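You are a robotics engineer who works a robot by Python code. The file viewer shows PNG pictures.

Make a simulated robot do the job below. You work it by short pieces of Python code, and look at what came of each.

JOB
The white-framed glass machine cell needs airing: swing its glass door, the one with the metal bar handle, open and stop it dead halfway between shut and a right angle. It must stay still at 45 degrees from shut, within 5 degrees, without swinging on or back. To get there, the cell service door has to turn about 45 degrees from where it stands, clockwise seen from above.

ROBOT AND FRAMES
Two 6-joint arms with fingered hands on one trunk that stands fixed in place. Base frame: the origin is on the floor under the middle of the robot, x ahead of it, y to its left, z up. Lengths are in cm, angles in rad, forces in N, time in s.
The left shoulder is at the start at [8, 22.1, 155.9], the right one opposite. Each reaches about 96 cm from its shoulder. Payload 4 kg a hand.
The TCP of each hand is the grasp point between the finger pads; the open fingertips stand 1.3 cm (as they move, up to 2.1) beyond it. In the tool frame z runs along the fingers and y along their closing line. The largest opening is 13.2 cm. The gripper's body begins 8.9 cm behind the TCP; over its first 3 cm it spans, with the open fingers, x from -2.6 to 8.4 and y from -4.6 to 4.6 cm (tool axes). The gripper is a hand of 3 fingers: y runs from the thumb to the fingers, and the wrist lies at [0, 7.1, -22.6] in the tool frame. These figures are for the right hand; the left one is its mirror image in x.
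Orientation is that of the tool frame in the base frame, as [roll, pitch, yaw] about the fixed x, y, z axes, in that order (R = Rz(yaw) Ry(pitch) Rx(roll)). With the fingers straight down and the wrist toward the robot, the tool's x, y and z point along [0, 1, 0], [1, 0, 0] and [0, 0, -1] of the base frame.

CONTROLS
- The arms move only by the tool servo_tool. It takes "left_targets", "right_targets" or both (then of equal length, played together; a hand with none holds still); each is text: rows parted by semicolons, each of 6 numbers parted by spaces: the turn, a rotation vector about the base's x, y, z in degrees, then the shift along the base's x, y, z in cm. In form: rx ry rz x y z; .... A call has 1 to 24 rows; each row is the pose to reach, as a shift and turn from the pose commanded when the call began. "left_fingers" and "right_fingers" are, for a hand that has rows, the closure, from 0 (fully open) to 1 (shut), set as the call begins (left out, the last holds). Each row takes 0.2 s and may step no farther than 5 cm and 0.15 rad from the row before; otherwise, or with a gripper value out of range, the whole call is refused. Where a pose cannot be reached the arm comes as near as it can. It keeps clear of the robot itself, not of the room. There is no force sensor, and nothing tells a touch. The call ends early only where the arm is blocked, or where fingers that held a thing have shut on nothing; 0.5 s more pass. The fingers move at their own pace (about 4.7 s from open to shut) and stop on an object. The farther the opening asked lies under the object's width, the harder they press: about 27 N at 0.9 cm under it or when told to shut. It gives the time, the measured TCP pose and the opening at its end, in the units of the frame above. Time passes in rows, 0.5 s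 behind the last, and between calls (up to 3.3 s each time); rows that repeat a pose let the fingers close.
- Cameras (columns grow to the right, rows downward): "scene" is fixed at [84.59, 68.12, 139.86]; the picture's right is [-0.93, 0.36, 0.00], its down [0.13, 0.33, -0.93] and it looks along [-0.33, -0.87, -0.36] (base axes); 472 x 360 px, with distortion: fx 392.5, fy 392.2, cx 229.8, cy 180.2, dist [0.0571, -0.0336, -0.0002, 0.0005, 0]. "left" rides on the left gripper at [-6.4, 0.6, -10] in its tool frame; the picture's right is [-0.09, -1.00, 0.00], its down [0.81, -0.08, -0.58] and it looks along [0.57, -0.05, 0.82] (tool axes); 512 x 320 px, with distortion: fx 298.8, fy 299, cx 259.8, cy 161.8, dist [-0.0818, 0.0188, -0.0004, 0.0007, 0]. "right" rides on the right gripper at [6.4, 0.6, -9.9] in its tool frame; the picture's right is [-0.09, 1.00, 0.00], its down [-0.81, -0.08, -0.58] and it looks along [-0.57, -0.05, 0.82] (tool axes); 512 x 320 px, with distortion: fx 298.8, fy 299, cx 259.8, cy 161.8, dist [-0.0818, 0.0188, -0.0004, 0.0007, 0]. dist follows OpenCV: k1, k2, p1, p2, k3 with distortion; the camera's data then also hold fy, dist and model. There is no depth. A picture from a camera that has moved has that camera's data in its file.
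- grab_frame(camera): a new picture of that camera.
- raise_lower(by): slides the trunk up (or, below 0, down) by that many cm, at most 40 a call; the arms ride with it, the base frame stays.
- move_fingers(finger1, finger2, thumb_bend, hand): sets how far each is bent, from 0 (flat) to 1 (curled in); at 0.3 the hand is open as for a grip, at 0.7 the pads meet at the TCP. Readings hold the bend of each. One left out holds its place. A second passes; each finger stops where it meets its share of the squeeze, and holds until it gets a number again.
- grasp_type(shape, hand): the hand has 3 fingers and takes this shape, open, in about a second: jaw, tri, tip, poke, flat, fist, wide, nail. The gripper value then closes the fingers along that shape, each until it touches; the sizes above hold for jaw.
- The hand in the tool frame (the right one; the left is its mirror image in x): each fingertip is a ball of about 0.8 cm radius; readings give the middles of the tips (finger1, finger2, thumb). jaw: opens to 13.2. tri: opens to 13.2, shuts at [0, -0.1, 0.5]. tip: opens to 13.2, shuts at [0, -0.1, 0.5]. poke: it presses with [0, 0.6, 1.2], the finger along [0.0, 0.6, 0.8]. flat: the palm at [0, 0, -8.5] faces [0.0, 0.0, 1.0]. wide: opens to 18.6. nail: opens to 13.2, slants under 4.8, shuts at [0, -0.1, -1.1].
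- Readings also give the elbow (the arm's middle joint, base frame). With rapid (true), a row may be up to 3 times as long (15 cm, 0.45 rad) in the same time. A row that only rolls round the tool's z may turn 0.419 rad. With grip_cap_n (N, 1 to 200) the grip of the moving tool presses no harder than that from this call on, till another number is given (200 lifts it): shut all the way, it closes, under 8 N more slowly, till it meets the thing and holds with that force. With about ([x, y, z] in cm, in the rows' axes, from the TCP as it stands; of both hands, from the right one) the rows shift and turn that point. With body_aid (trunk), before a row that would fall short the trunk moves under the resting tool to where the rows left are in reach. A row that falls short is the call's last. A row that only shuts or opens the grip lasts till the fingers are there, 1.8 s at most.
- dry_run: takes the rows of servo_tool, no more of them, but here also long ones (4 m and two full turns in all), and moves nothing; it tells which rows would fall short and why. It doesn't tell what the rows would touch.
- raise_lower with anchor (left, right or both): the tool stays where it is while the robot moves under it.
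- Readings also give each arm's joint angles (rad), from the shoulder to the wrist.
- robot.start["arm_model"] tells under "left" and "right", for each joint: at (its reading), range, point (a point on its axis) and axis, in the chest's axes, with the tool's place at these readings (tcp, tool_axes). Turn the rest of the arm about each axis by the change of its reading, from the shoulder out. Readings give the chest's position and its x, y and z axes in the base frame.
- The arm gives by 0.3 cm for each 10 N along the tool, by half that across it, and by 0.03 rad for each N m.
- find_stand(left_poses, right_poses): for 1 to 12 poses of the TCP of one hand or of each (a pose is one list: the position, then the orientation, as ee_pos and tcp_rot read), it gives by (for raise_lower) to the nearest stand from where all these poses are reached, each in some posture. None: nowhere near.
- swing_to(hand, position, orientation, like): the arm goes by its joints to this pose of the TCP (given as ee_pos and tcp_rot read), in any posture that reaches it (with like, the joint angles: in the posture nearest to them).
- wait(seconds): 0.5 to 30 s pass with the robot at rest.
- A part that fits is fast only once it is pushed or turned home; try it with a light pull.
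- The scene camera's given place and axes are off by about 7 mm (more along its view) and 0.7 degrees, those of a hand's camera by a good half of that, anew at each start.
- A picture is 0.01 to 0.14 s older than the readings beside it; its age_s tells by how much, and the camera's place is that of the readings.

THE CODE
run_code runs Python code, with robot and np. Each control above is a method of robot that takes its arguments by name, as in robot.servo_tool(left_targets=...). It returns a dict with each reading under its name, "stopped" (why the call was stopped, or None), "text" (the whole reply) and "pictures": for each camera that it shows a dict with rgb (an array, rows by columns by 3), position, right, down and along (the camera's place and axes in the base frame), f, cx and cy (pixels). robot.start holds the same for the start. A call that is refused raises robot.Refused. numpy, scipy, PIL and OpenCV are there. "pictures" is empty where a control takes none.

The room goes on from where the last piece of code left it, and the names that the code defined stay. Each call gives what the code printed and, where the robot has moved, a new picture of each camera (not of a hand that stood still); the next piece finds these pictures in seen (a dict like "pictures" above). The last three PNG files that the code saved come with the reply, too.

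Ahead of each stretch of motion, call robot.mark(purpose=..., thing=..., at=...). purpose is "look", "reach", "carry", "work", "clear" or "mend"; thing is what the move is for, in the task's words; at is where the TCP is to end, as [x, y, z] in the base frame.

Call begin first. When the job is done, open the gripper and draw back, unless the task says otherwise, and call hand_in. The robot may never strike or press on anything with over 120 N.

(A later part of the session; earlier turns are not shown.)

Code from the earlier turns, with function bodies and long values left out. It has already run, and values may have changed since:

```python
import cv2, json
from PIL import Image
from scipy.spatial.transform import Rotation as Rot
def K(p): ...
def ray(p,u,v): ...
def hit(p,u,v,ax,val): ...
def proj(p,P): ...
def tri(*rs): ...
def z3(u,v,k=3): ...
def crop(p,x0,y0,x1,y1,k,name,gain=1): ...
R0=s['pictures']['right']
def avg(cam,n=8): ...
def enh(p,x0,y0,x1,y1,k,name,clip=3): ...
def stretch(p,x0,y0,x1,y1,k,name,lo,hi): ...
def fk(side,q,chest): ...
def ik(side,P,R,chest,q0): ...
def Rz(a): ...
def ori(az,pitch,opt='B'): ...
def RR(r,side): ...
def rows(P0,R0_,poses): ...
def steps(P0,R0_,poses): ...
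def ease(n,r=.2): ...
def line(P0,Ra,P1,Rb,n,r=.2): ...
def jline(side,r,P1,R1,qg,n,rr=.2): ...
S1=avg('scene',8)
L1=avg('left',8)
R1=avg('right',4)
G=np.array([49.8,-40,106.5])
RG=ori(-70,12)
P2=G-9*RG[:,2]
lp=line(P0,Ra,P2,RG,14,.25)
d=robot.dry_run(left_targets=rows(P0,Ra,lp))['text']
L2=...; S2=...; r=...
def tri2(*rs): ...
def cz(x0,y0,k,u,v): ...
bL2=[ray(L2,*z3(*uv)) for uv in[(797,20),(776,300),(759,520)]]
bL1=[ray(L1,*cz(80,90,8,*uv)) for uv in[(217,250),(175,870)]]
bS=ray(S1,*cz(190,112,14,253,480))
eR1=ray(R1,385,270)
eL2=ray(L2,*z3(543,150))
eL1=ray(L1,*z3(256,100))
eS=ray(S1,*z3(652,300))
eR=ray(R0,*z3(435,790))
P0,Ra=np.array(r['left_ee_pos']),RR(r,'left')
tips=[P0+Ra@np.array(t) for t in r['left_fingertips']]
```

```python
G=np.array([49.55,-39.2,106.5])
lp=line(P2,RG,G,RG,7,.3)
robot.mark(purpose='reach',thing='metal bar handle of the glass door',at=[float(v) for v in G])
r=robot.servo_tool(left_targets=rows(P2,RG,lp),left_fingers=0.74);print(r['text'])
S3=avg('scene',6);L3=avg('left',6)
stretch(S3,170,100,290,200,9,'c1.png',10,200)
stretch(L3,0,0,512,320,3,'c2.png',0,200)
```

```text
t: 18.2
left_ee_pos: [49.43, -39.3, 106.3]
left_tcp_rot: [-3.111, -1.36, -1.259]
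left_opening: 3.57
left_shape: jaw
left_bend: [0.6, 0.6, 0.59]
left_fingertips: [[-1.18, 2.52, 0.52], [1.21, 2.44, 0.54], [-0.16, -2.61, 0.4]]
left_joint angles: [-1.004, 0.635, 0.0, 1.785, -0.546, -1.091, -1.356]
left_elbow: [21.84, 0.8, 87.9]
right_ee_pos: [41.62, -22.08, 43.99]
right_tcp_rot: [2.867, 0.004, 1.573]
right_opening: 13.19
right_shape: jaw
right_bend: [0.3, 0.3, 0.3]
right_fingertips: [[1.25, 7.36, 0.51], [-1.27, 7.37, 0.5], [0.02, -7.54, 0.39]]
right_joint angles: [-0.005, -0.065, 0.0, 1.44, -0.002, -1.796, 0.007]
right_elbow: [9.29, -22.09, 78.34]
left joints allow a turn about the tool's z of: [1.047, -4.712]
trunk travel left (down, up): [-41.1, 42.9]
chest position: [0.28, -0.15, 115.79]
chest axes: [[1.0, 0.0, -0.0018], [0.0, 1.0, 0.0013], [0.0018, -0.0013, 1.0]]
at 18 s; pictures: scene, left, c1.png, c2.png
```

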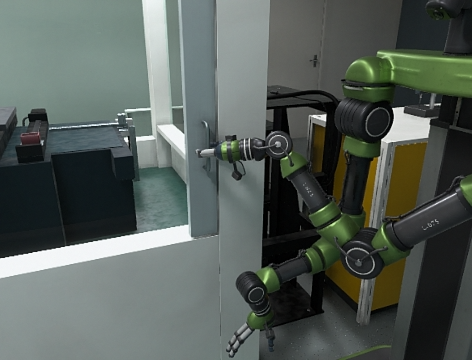

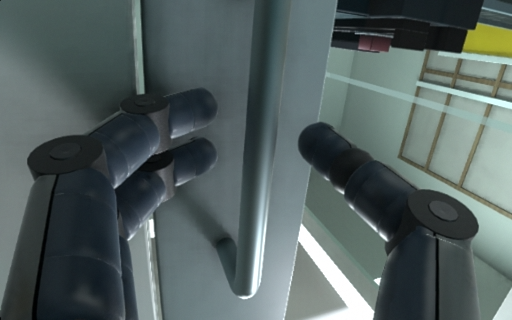

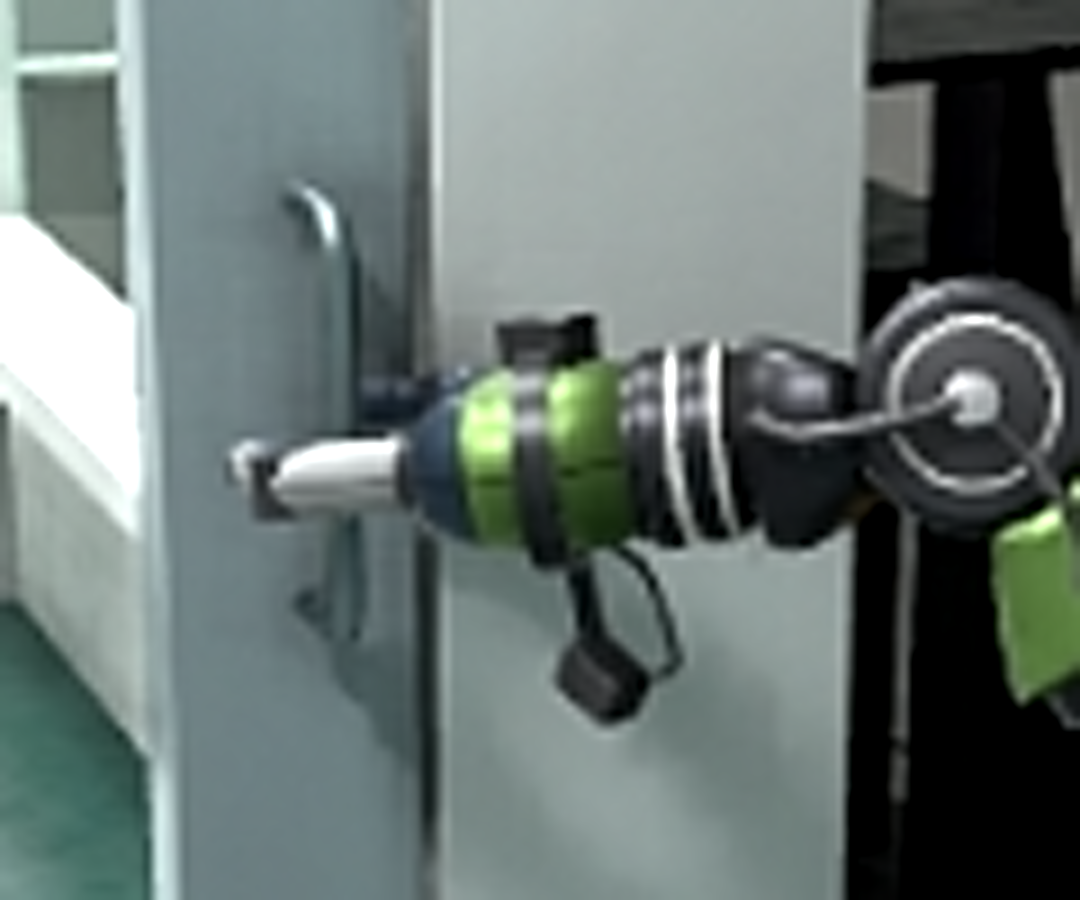

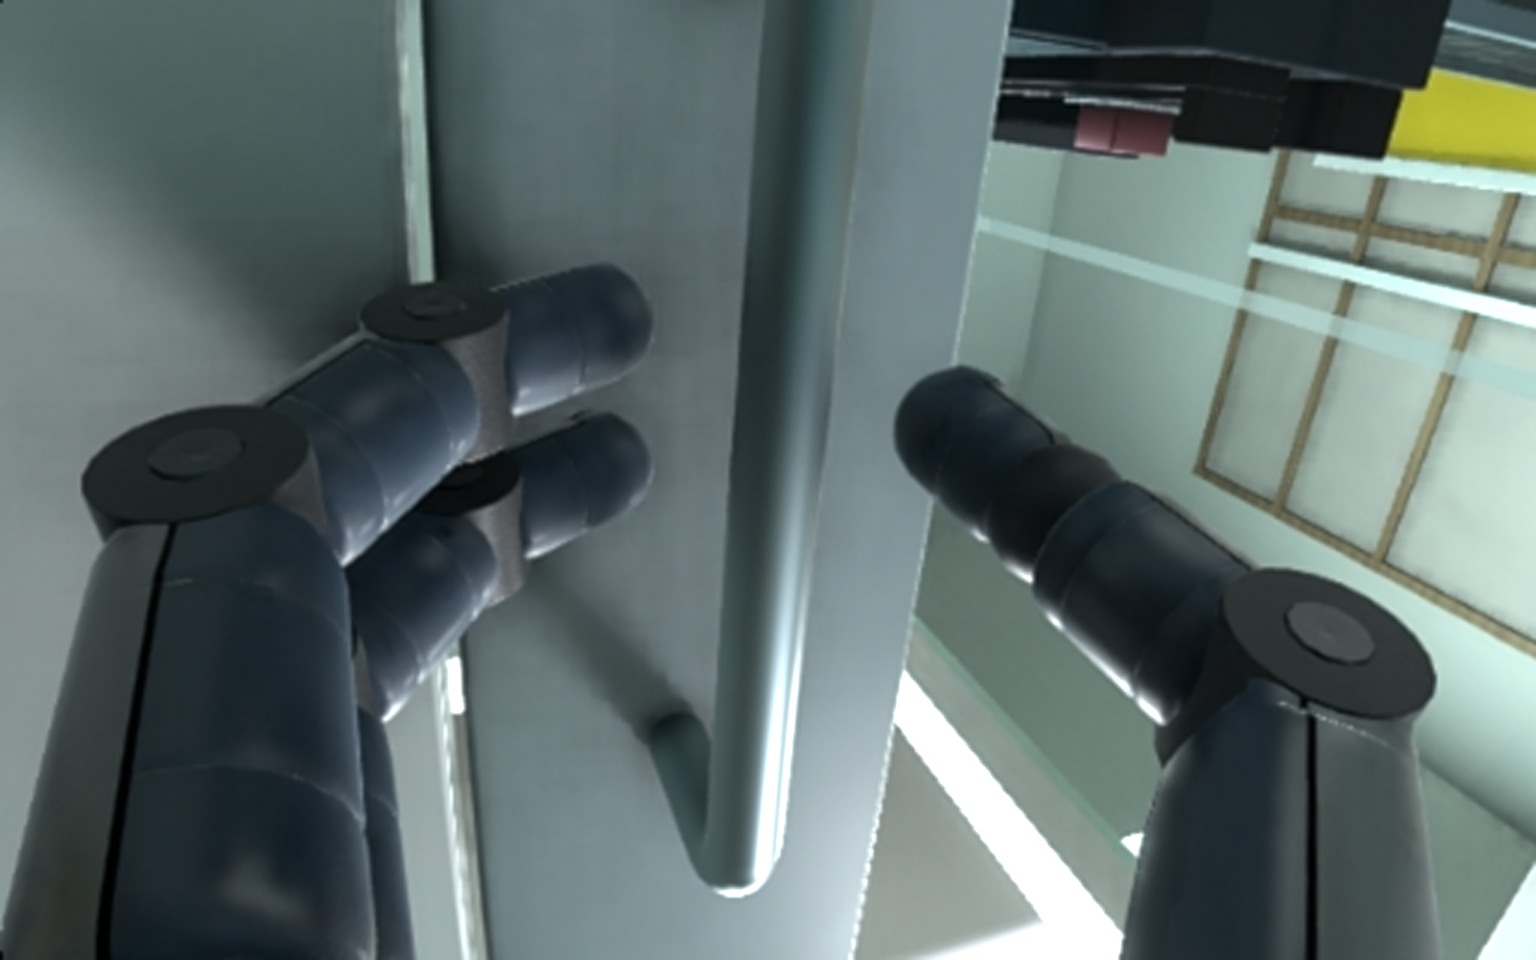

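```python
P0,Ra=np.array(r['left_ee_pos']),RR(r,'left')
T=tri(ray(L2,*z3(755,538)),ray(L3,*z3(740,856)));print('corner',T)
print('base',tri(ray(L2,*z3(703,484)),ray(L3,*z3(676,737))))
for y in(-38.5,-39,-39.5,-40):
    out=[]
    for p,a,b,v in((L2,749,803,300),(L3,741,840,300)):
        C=hit(p,*z3((a+b)/2,v),1,y);o,d1=ray(p,*z3(a,v));_,d2=ray(p,*z3(b,v));out+=[C,round(np.linalg.norm(C-o)*np.arccos(d1@d2),3)]
    print(out)
H=np.array([123.,-44,0])
def arcpose(th,sk1=32):
    return H+Rz(-th)@(G-H),ori(-90-th+20+(sk1-20)*th/45,12)
q=np.array(r['left_joint angles']);c=np.array(r['chest position'])
for th in range(0,51,5):
    P,R=arcpose(th);q,e=ik('left',P,R,c,q);pts=fk('left',q,c)[2];E=H+Rz(-th)@(np.array([45.5,-45.5,0])-H)
    u=pts[5,:2]-pts[3,:2];u/=np.linalg.norm(u);w=E[:2]-pts[3,:2];t=np.clip(w@u,0,np.linalg.norm(pts[5,:2]-pts[3,:2]))
    print(th,P,q,round(e,2),round(np.linalg.norm(w-t*u),1))
print(robot.dry_run(left_targets=rows(G,RG,[arcpose(t) for t in 45*ease(24)]))['text'])
```

```text
corner (array([ 49.59, -39.29, 113.56]), [np.float64(0.03487989945800906), np.float64(0.03487989945801035)])
base (array([ 49.29, -42.47, 113.51]), [np.float64(0.08884532071173126), np.float64(0.0888453207117234)])
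[array([ 49.28, -38.5 , 107.72]), np.float64(1.101), array([ 49.32, -38.5 , 104.21]), np.float64(1.133)]
[array([ 49.47, -39.  , 107.83]), np.float64(1.134), array([ 49.53, -39.  , 104.32]), np.float64(1.192)]
[array([ 49.67, -39.5 , 107.93]), np.float64(1.166), array([ 49.73, -39.5 , 104.42]), np.float64(1.252)]
[array([ 49.87, -40.  , 108.04]), np.float64(1.198), array([ 49.94, -40.  , 104.53]), np.float64(1.312)]
0 [ 49.55 -39.2  106.5 ] [-1.    0.64  0.    1.78 -0.54 -1.1  -1.35] 0.0 26.6
5 [ 50.25 -32.82 106.5 ] [-0.88  0.55  0.    1.96 -0.33 -1.13 -1.51] 0.0 26.5
10 [ 51.5  -26.52 106.5 ] [-0.73  0.49  0.    2.07 -0.09 -1.16 -1.65] 0.0 26.3
15 [ 53.3  -20.35 106.5 ] [-0.55  0.46  0.    2.13  0.16 -1.19 -1.79] 0.0 26.2
20 [ 55.62 -14.37 106.5 ] [-0.37  0.47  0.    2.12  0.42 -1.22 -1.93] 0.0 26.0
25 [ 58.46  -8.61 106.5 ] [-0.2   0.51  0.    2.04  0.66 -1.25 -2.06] 0.0 25.9
30 [ 61.79  -3.12 106.5 ] [-0.06  0.58  0.    1.9   0.87 -1.29 -2.2 ] 0.0 25.7
35 [ 65.59   2.06 106.5 ] [ 0.05  0.68  0.    1.69  1.04 -1.32 -2.36] 0.0 25.3
40 [ 69.82   6.89 106.5 ] [ 0.13  0.82  0.    1.42  1.18 -1.36 -2.53] 0.0 24.4
45 [ 74.46  11.33 106.5 ] [ 0.19  1.01  0.    1.03  1.29 -1.39 -2.76] 0.0 23.2
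50 [ 79.46  15.35 106.5 ] [ 0.23  1.4   0.    0.21  1.4  -1.37 -3.2 ] 0.99 22.0
every row is in reach
left fingertips at the last pose, as now bent (base frame): [[72.0, 11.6, 105.1], [71.9, 11.1, 107.4], [77.0, 10.3, 106.3]]
at 18 s; pictures: scene
```

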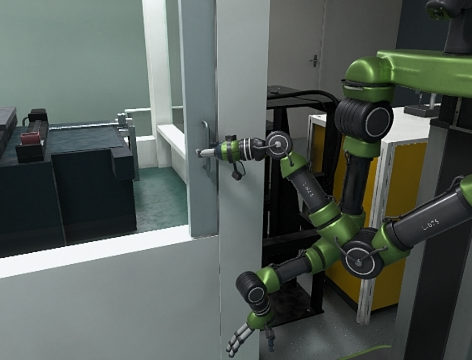

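```python
robot.mark(purpose='reach',thing='metal bar handle of the glass door',at=[float(v) for v in G])
r=robot.servo_tool(left_targets='0 0 0 0 0 0',left_fingers=1.0);print(r['text'])
L4=avg('left',4);r4=r
stretch(L4,0,0,512,320,3,'c2.png',0,200)
```

```text
t: 20.8
left_ee_pos: [49.82, -39.5, 106.16]
left_tcp_rot: [-3.12, -1.36, -1.251]
left_opening: 0.01
left_shape: jaw
left_bend: [0.72, 0.73, 0.74]
left_fingertips: [[-1.2, 0.46, 0.39], [1.25, 0.12, 0.21], [0.0, -0.51, 0.19]]
left_joint angles: [-1.004, 0.639, 0.0, 1.778, -0.546, -1.089, -1.354]
left_elbow: [21.68, 0.78, 87.87]
right_ee_pos: [41.67, -22.16, 44.13]
right_tcp_rot: [2.867, 0.004, 1.571]
right_opening: 13.19
right_shape: jaw
right_bend: [0.3, 0.3, 0.3]
right_fingertips: [[1.25, 7.36, 0.51], [-1.27, 7.37, 0.5], [0.02, -7.54, 0.39]]
right_joint angles: [-0.007, -0.065, 0.0, 1.442, -0.002, -1.796, 0.007]
right_elbow: [9.29, -22.09, 78.34]
left joints allow a turn about the tool's z of: [1.047, -4.712]
trunk travel left (down, up): [-41.1, 42.9]
chest position: [0.25, -0.21, 115.9]
chest axes: [[1.0, 0.0, -0.0027], [0.0, 1.0, 0.0021], [0.0027, -0.0021, 1.0]]
at 21 s; pictures: scene, left, c2.png
```

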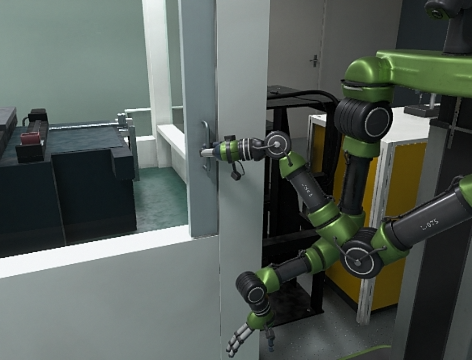

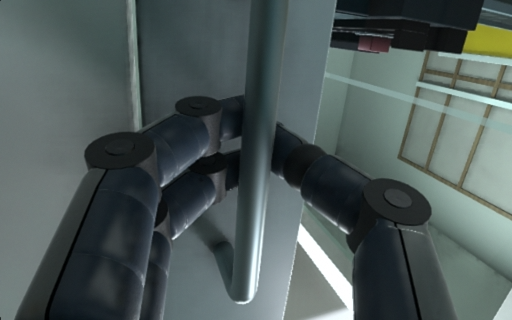

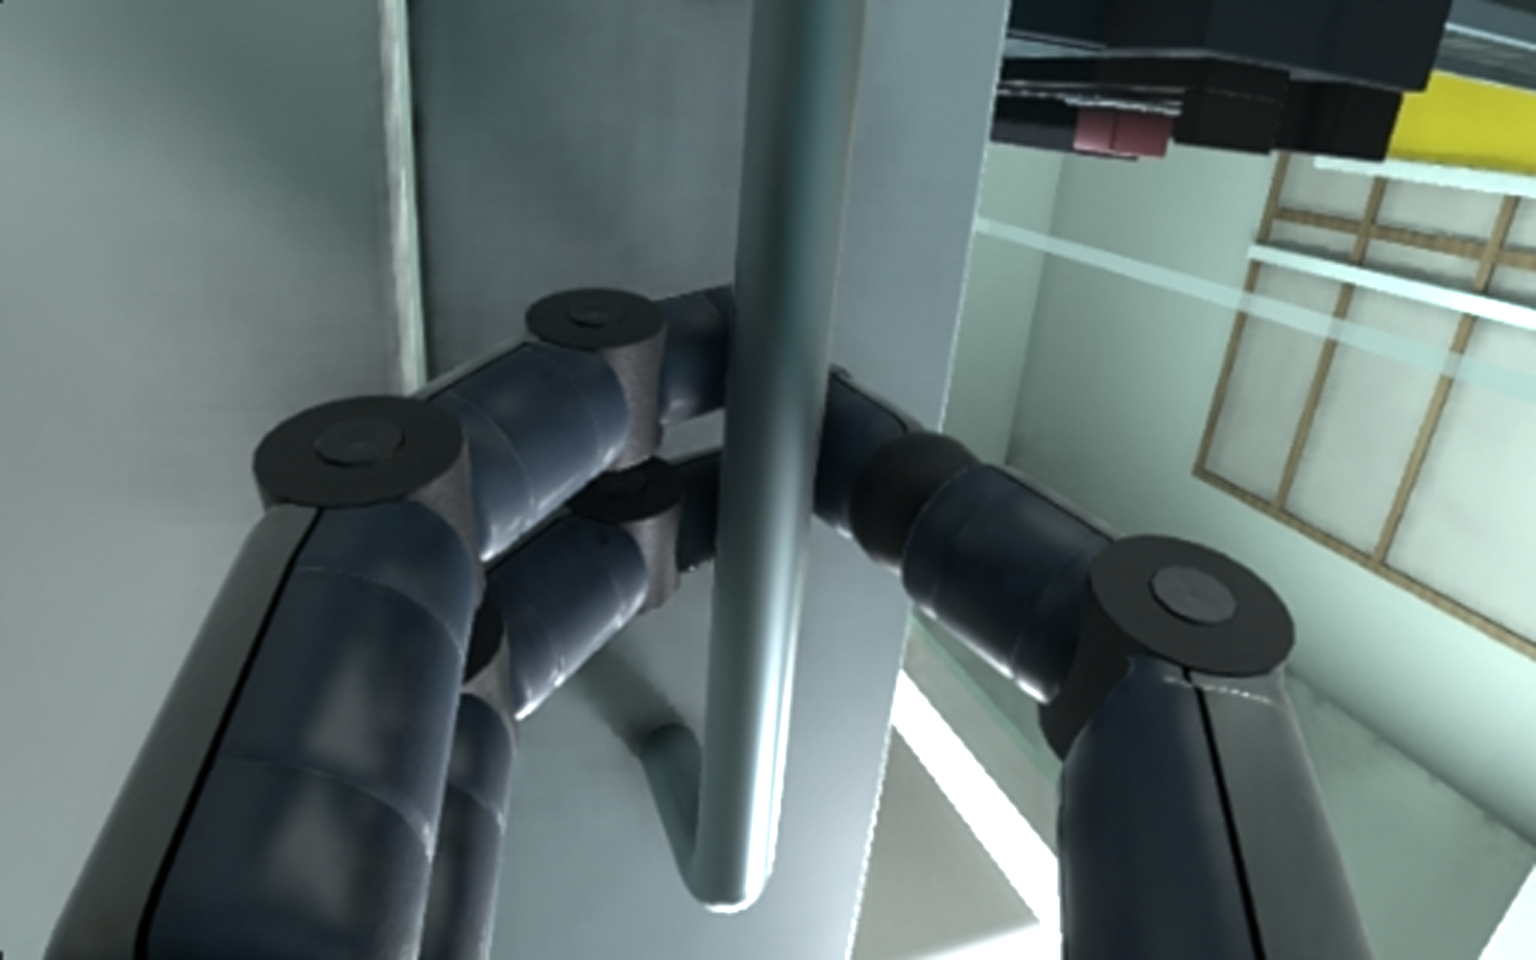

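```python
lp=[arcpose(t) for t in 15*ease(20,.4)]
robot.mark(purpose='work',thing='glass door of the machine cell',at=[float(v) for v in lp[-1][0]])
r=robot.servo_tool(left_targets=rows(G,RG,lp));print(r['text']);print(lp[-1][0],Rot.from_matrix(lp[-1][1]).as_euler('xyz'))
L5=avg('left',4);S5=avg('scene',4);r5=r
stretch(L5,0,0,512,320,3,'c2.png',0,200);stretch(S5,100,60,340,290,5,'c1.png',0,230)
```

```text
t: 25.2
left_ee_pos: [53.39, -20.48, 106.41]
left_tcp_rot: [-3.112, -1.361, -1.447]
left_opening: 0.0
left_shape: jaw
left_bend: [0.73, 0.73, 0.76]
left_fingertips: [[-1.24, 0.24, 0.29], [1.25, 0.12, 0.21], [0.02, -0.18, -0.04]]
left_joint angles: [-0.559, 0.459, 0.0, 2.136, 0.159, -1.183, -1.796]
left_elbow: [25.0, 11.7, 84.2]
right_ee_pos: [41.65, -22.13, 44.16]
right_tcp_rot: [2.865, -0.004, 1.576]
right_opening: 13.19
right_shape: jaw
right_bend: [0.3, 0.3, 0.3]
right_fingertips: [[1.25, 7.36, 0.51], [-1.27, 7.37, 0.5], [0.02, -7.54, 0.39]]
right_joint angles: [0.0, -0.066, 0.0, 1.442, 0.002, -1.794, -0.003]
right_elbow: [9.38, -22.17, 78.26]
left joints allow a turn about the tool's z of: [0.873, -1.222]
trunk travel left (down, up): [-41.1, 42.9]
chest position: [0.35, -0.14, 115.94]
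chest axes: [[1.0, 0.0, -0.0024], [0.0, 1.0, 0.0009], [0.0024, -0.0009, 1.0]]
[ 53.3  -20.35 106.5 ] [-3.14 -1.36 -1.41]
at 25 s; pictures: scene, left, c2.png, c1.png
```

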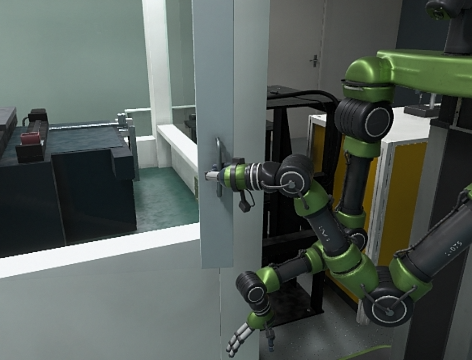

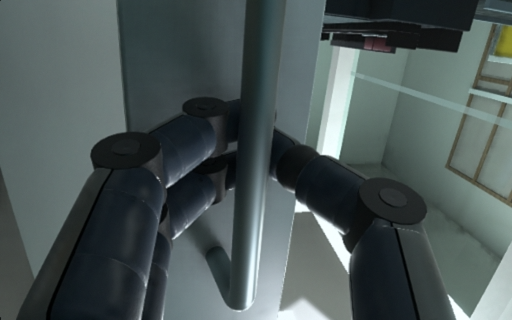

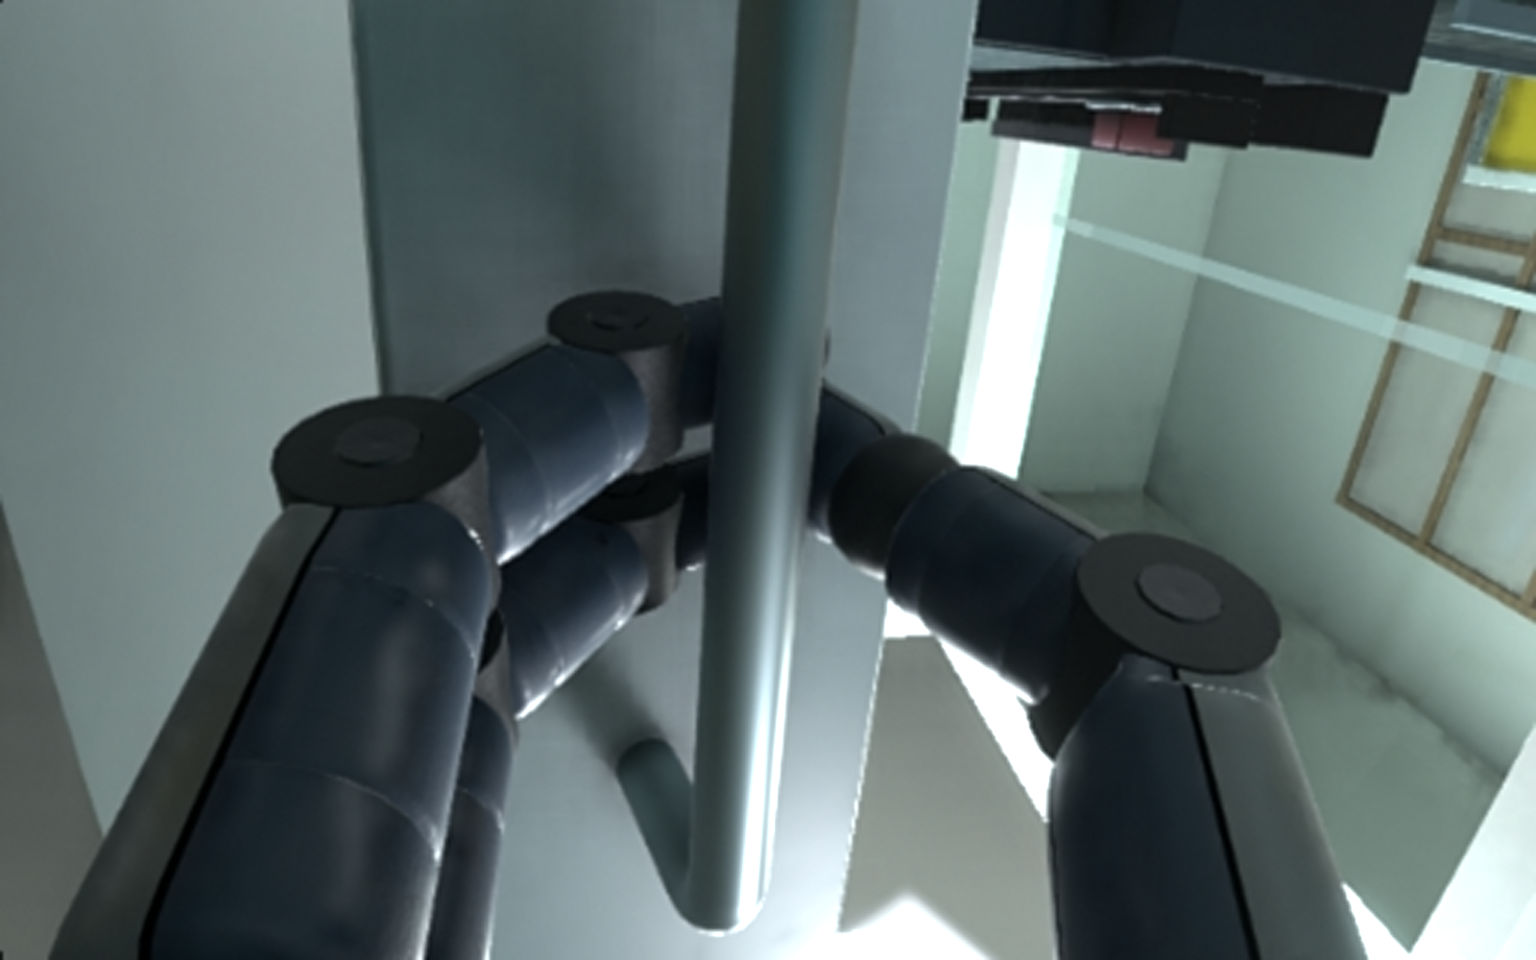

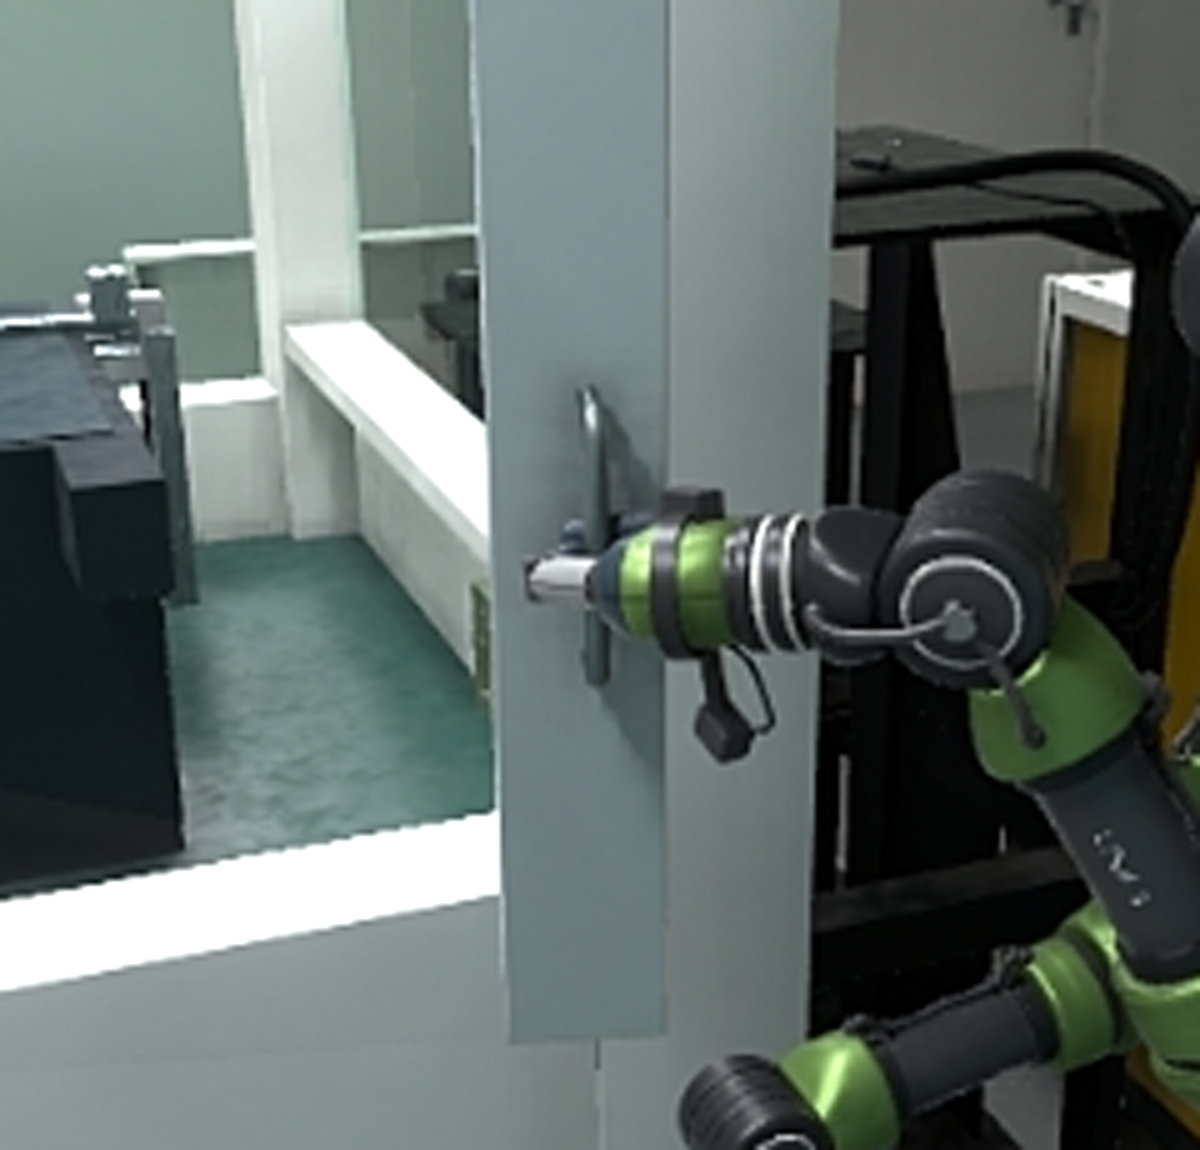

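```python
for nm,p,uv in(('L2',L2,(752,561)),('L3',L3,(735,896)),('L4',L4,(725,912)),('L5',L5,(718,935))):
    print(nm,[hit(p,*z3(*uv),2,z) for z in(113.7,114,114.3)])
print(tri(ray(L2,*z3(752,561)),ray(L3,*z3(735,896))))
B0=hit(L4,*z3(725,912),2,114.0);B5=hit(L5,*z3(718,935),2,114.0)
for hx in(121,123,125):
  print(hx,[(hy,round(np.linalg.norm(B5[:2]-[hx,hy])-np.linalg.norm(B0[:2]-[hx,hy]),2)) for hy in(-41,-42,-43,-44,-45)])
def edgeimg(p,ref,name,k=3):
    d=(p['rgb'].mean(2)+3)/(ref['rgb'].mean(2)+3)
    Image.fromarray(((cv2.resize(d,None,fx=k,fy=k,interpolation=cv2.INTER_CUBIC)-1)*900+128).clip(0,255).astype('uint8')).save(name)
S5=avg('scene',10);edgeimg(S5,S2,'c1.png')
for uv in[(0,1066),(510,1043),(664,1035)]:print(hit(S5,*cz(100,60,5,*uv),2,76.3))
for uv in[(0,833),(577,716),(655,707)]:print(hit(S1,*z3(*uv),2,75.8))
```

```text
L2 [array([ 49.2 , -38.45, 113.7 ]), array([ 49.41, -38.98, 114.  ]), array([ 49.61, -39.51, 114.3 ])]
L3 [array([ 49.33, -38.62, 113.7 ]), array([ 49.43, -38.87, 114.  ]), array([ 49.53, -39.12, 114.3 ])]
L4 [array([ 49.34, -38.63, 113.7 ]), array([ 49.44, -38.87, 114.  ]), array([ 49.53, -39.12, 114.3 ])]
L5 [array([ 52.88, -19.11, 113.7 ]), array([ 52.93, -19.36, 114.  ]), array([ 52.97, -19.6 , 114.3 ])]
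(array([ 49.37, -38.8 , 113.9 ]), [np.float64(0.031453112738928576), np.float64(0.03145311273892717)])
121 [(-41, np.float64(-0.16)), (-42, np.float64(0.11)), (-43, np.float64(0.38)), (-44, np.float64(0.65)), (-45, np.float64(0.92))]
123 [(-41, np.float64(-0.26)), (-42, np.float64(0.01)), (-43, np.float64(0.27)), (-44, np.float64(0.54)), (-45, np.float64(0.8))]
125 [(-41, np.float64(-0.34)), (-42, np.float64(-0.08)), (-43, np.float64(0.18)), (-44, np.float64(0.43)), (-45, np.float64(0.69))]
[ 85.16 -32.52  76.3 ]
[ 58.   -24.38  76.3 ]
[ 49.5 -22.   76.3]
[110.66 -41.09  75.8 ]
[ 55.68 -42.82  75.8 ]
[ 47.03 -41.67  75.8 ]
at 25 s; pictures: c1.png
```

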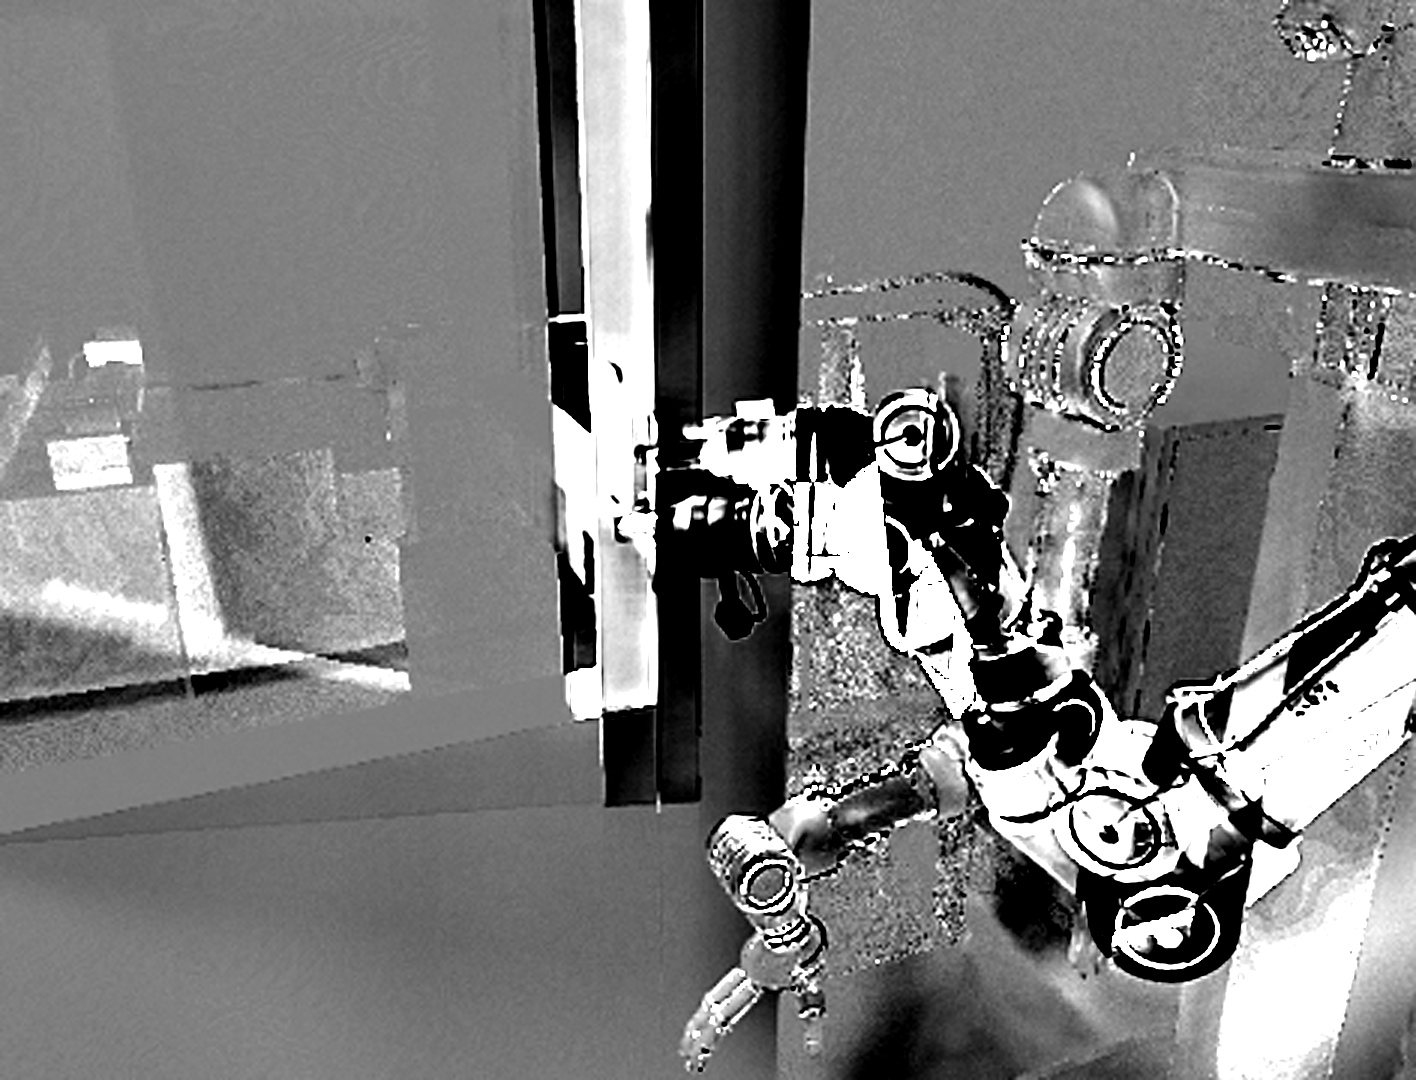

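```python
print('stile edge',tri2(ray(L2,*z3(895,300)),ray(L3,*z3(965,300))))
Pc,Rc=arcpose(15)
H2=np.array([123,-42.4,0.]);off=np.array([0,0,-1.05])
Bc=Pc+Rc@off
def ang(B,H=H2): return np.degrees(np.arctan2(B[1]-H[1],H[0]-B[0]))
th5=ang(B5)-ang(B0);rc=np.linalg.norm((Bc-H2)[:2]);rt=np.linalg.norm((B5-H2)[:2]);print(th5,rc,rt)
def arc2(f):
    d=(45-th5)*f;v=Bc-H2;v=v*np.r_[[1+(rt/rc-1)*min(1,3*f)]*2,1]
    R=ori(-81-d+2.5*f,12);return H2+Rz(-d)@v-R@off,R
t=(np.arange(24)+.5)/24;v=np.minimum(1,np.minimum(t/.3,(1-t)/.65));f=np.cumsum(v)/v.sum()
lp=[arc2(x) for x in f];print(steps(Pc,Rc,lp),lp[-1][0],ik('left',*lp[-1],c,np.array([.19,1,0,1,1.3,-1.4,-2.76])))
d=robot.dry_run(left_targets=rows(Pc,Rc,lp))['text'];print(d)
if d.startswith('every'):
    robot.mark(purpose='work',thing='glass door of the machine cell',at=[float(v) for v in lp[-1][0]])
    r=robot.servo_tool(left_targets=rows(Pc,Rc,lp));print(r['text']);Pc,Rc=lp[-1]
    L6=avg('left',4);S6=avg('scene',8);r6=r
    stretch(L6,0,0,512,320,3,'c2.png',0,200);stretch(S6,0,0,472,360,3,'c1.png',0,230)
```

```text
stile edge [ 53.94 -41.97]
15.458058376725624 73.5731963910791 73.76437716029665
(np.float64(2.998413908618094), 0.03743452069662845) [ 73.14  11.28 106.5 ] (array([ 0.19,  1.03,  0.  ,  0.98,  1.34, -1.46, -2.8 ]), np.float64(9.606763969465113e-11))
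every row is in reach
left fingertips at the last pose, as now bent (base frame): [[73.0, 11.3, 105.1], [73.0, 10.8, 107.5], [73.3, 11.2, 106.4]]
t: 30.3
left_ee_pos: [73.26, 11.29, 106.57]
left_tcp_rot: [-3.133, -1.364, -1.896]
left_opening: 0.0
left_shape: jaw
left_bend: [0.73, 0.73, 0.76]
left_fingertips: [[-1.18, 0.09, 0.3], [1.25, 0.12, 0.21], [0.02, -0.18, -0.04]]
left_joint angles: [0.188, 1.019, 0.0, 1.016, 1.34, -1.461, -2.787]
left_elbow: [41.1, 28.08, 99.36]
right_ee_pos: [41.67, -22.05, 44.24]
right_tcp_rot: [2.865, -0.004, 1.576]
right_opening: 13.19
right_shape: jaw
right_bend: [0.3, 0.3, 0.3]
right_fingertips: [[1.25, 7.36, 0.51], [-1.27, 7.37, 0.5], [0.02, -7.54, 0.39]]
right_joint angles: [0.0, -0.068, 0.0, 1.445, 0.002, -1.794, -0.003]
right_elbow: [9.22, -22.23, 78.09]
left joints allow a turn about the tool's z of: [0.175, -1.571]
trunk travel left (down, up): [-41.1, 42.9]
chest position: [0.42, -0.01, 115.92]
chest axes: [[1.0, 0.0, -0.0031], [0.0, 1.0, 0.0004], [0.0031, -0.0004, 1.0]]
at 30 s; pictures: scene, left, c2.png, c1.png
```

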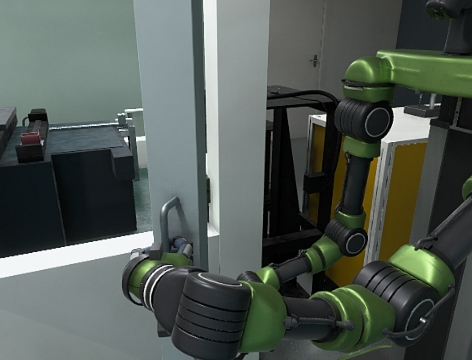

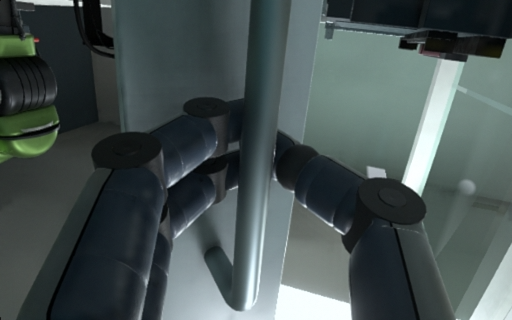

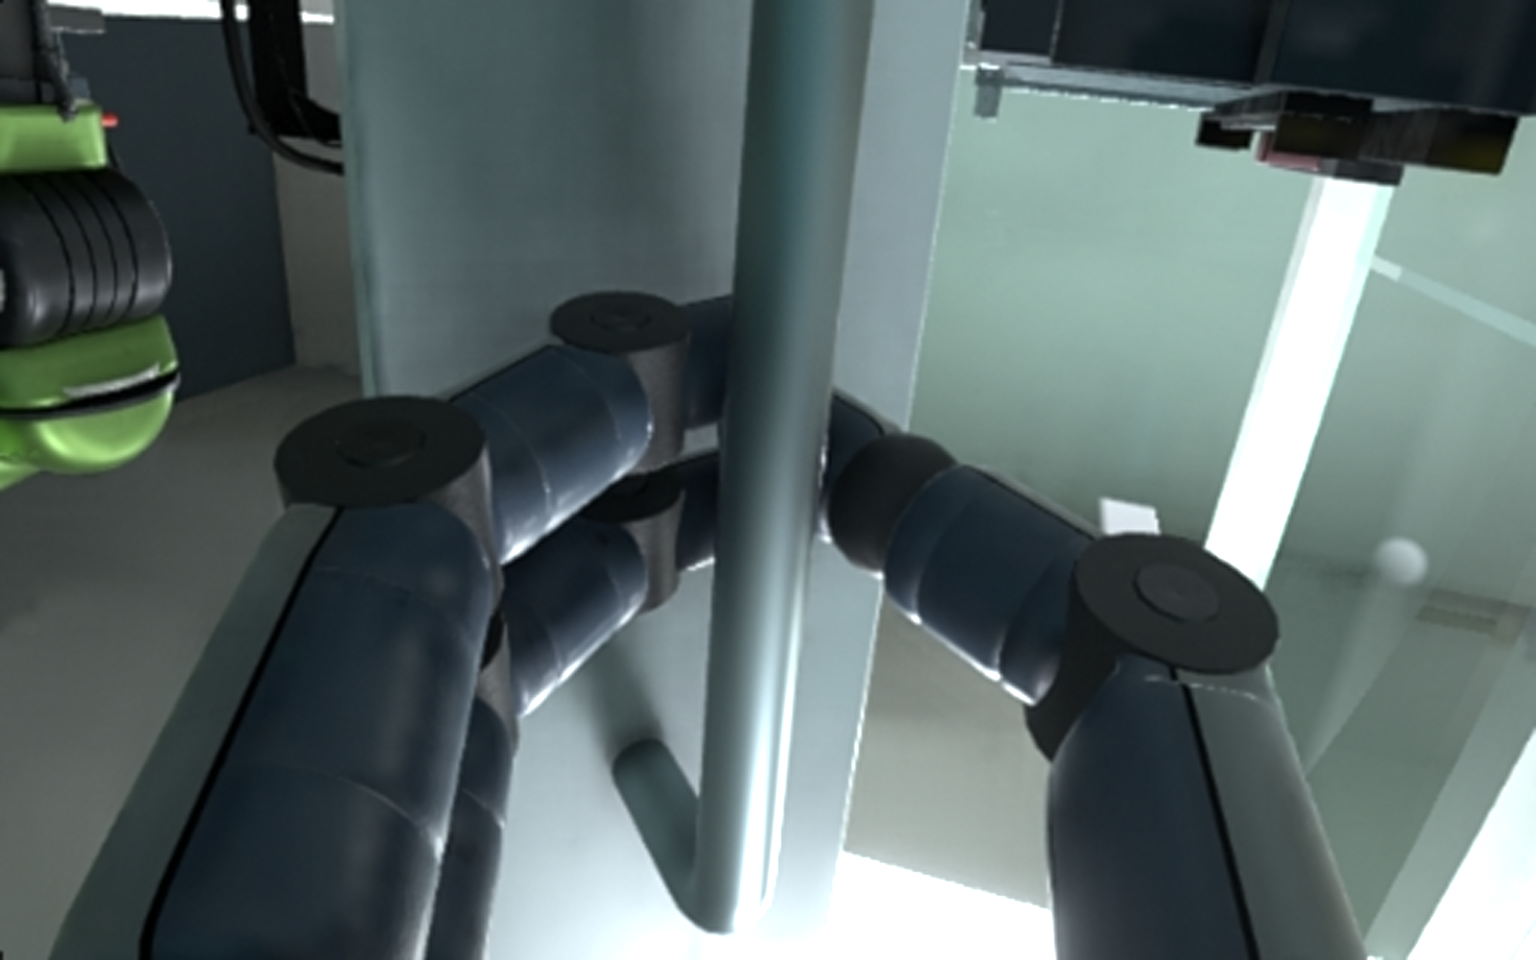

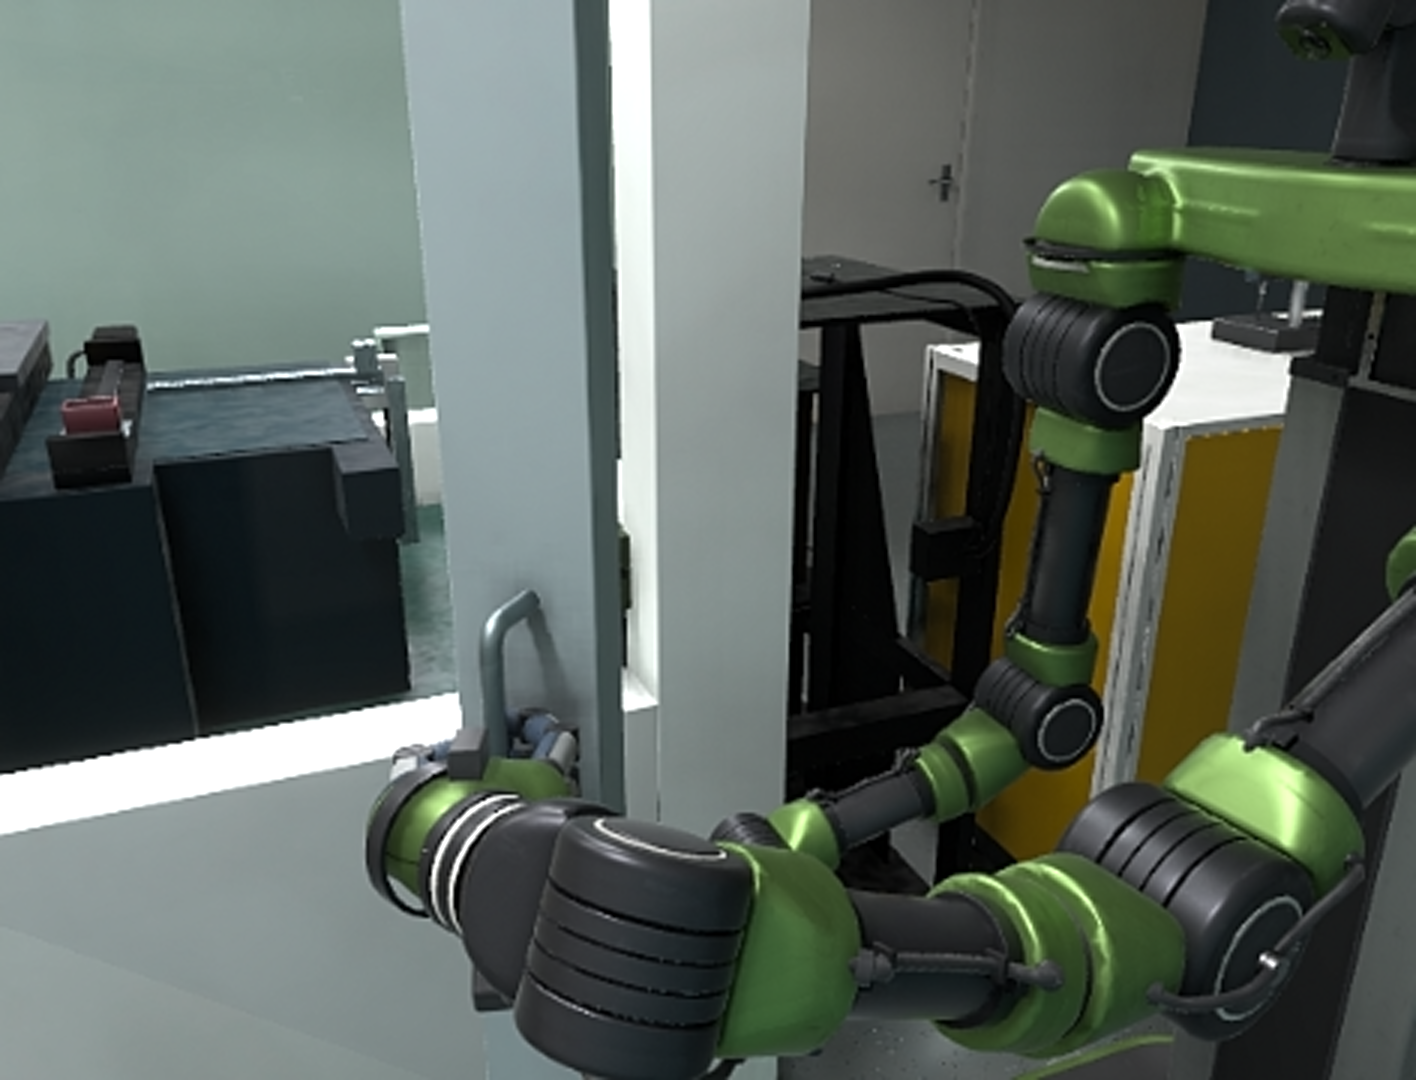

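```python
B6=hit(L6,*z3(722,935),2,114.0);print(B6,ang(B6)-ang(B0),np.linalg.norm((B6-H2)[:2]))
def edgefit(p,u0,v0,u1,v1,w=5,z=76.2,sign=1):
    g=cv2.GaussianBlur(p['rgb'].mean(2).astype(np.float32),(0,0),1.0);gy=np.gradient(g,axis=0)*sign;P=[]
    for u in range(int(u0),int(u1)):
        v=int(round(v0+(v1-v0)*(u-u0)/(u1-u0)));a=gy[v-w:min(v+w+1,359),u];i=int(np.argmax(a))
        if 0<i<len(a)-1: P.append(hit(p,u,v-w+i+.5*(a[i-1]-a[i+1])/(a[i-1]-2*a[i]+a[i+1]),2,z)[:2])
    P=np.array(P);k=np.polyfit(P[:,0],P[:,1],1);return -np.degrees(np.arctan(k[0])),np.std(P[:,1]-np.polyval(k,P[:,0])),len(P)
sill=edgefit(S1,3,277,180,241,sign=-1);gl=edgefit(S6,3,309,125,353);print(sill,gl,gl[0]-sill[0])
print('leg base',hit(S6,*z3(530,600),2,113.4),hit(S6,*z3(490,628),2,113.4))
q=np.array(r['left_joint angles'])
for dv in([0.8,2.6,.5],[1,5,1],[-2,9,1],[-8,14,0]):
    print(dv,ik('left',Pc+dv,Rc,c,q))
```

```text
[ 73.45  12.52 114.  ] 45.200695367855346 73.96952396755651
(np.float64(-1.119663724089722), np.float64(0.033622409596517806), 177) (np.float64(44.02026378151011), np.float64(0.043150917451139935), 122) 45.13992750559983
leg base [ 71.56   8.77 113.4 ] [ 74.39  11.61 113.4 ]
[0.8, 2.6, 0.5] (array([ 0.22,  1.09,  0.  ,  0.88,  1.36, -1.48, -2.86]), np.float64(5.893260325343534e-14))
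[1, 5, 1] (array([ 0.26,  1.13,  0.  ,  0.81,  1.37, -1.5 , -2.89]), np.float64(7.1180530573422176e-12))
[-2, 9, 1] (array([ 0.33,  1.06,  0.  ,  0.96,  1.4 , -1.58, -2.83]), np.float64(1.113133380815444e-11))
[-8, 14, 0] (array([ 0.43,  0.92,  0.  ,  1.2 ,  1.45, -1.69, -2.73]), np.float64(7.57218646718676e-14))
at 30 s; pictures: none, as the robot has not moved
```

```python
robot.mark(purpose='clear',thing='metal bar handle of the glass door',at=[float(v) for v in Pc])
r=robot.servo_tool(left_targets='0 0 0 0 0 0',left_fingers=0.79);print(r['text'])
L7=avg('left',3);S7=avg('scene',4)
stretch(L7,0,0,512,320,3,'c2.png',0,255);print(edgefit(S7,3,309,125,353)[0]-sill[0])
```

```text
t: 32.2
left_ee_pos: [73.27, 11.3, 106.47]
left_tcp_rot: [-3.139, -1.363, -1.886]
left_opening: 2.89
left_shape: jaw
left_bend: [0.62, 0.62, 0.61]
left_fingertips: [[-1.21, 2.18, 0.56], [1.23, 2.08, 0.5], [0.02, -2.3, 0.32]]
left_joint angles: [0.188, 1.018, 0.0, 1.019, 1.337, -1.459, -2.787]
left_elbow: [41.49, 28.44, 99.0]
right_ee_pos: [41.71, -21.97, 44.15]
right_tcp_rot: [2.865, -0.002, 1.575]
right_opening: 13.19
right_shape: jaw
right_bend: [0.3, 0.3, 0.3]
right_fingertips: [[1.25, 7.36, 0.51], [-1.27, 7.37, 0.5], [0.02, -7.54, 0.39]]
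right_joint angles: [-0.002, -0.066, 0.0, 1.445, 0.002, -1.796, -0.002]
right_elbow: [9.39, -22.32, 78.07]
left joints allow a turn about the tool's z of: [0.175, -1.571]
trunk travel left (down, up): [-41.1, 42.9]
chest position: [0.38, 0.0, 115.72]
chest axes: [[1.0, 0.0, -0.003], [0.0, 1.0, -0.0004], [0.003, 0.0004, 1.0]]
45.22537656421378
at 32 s; pictures: scene, left, c2.png
```

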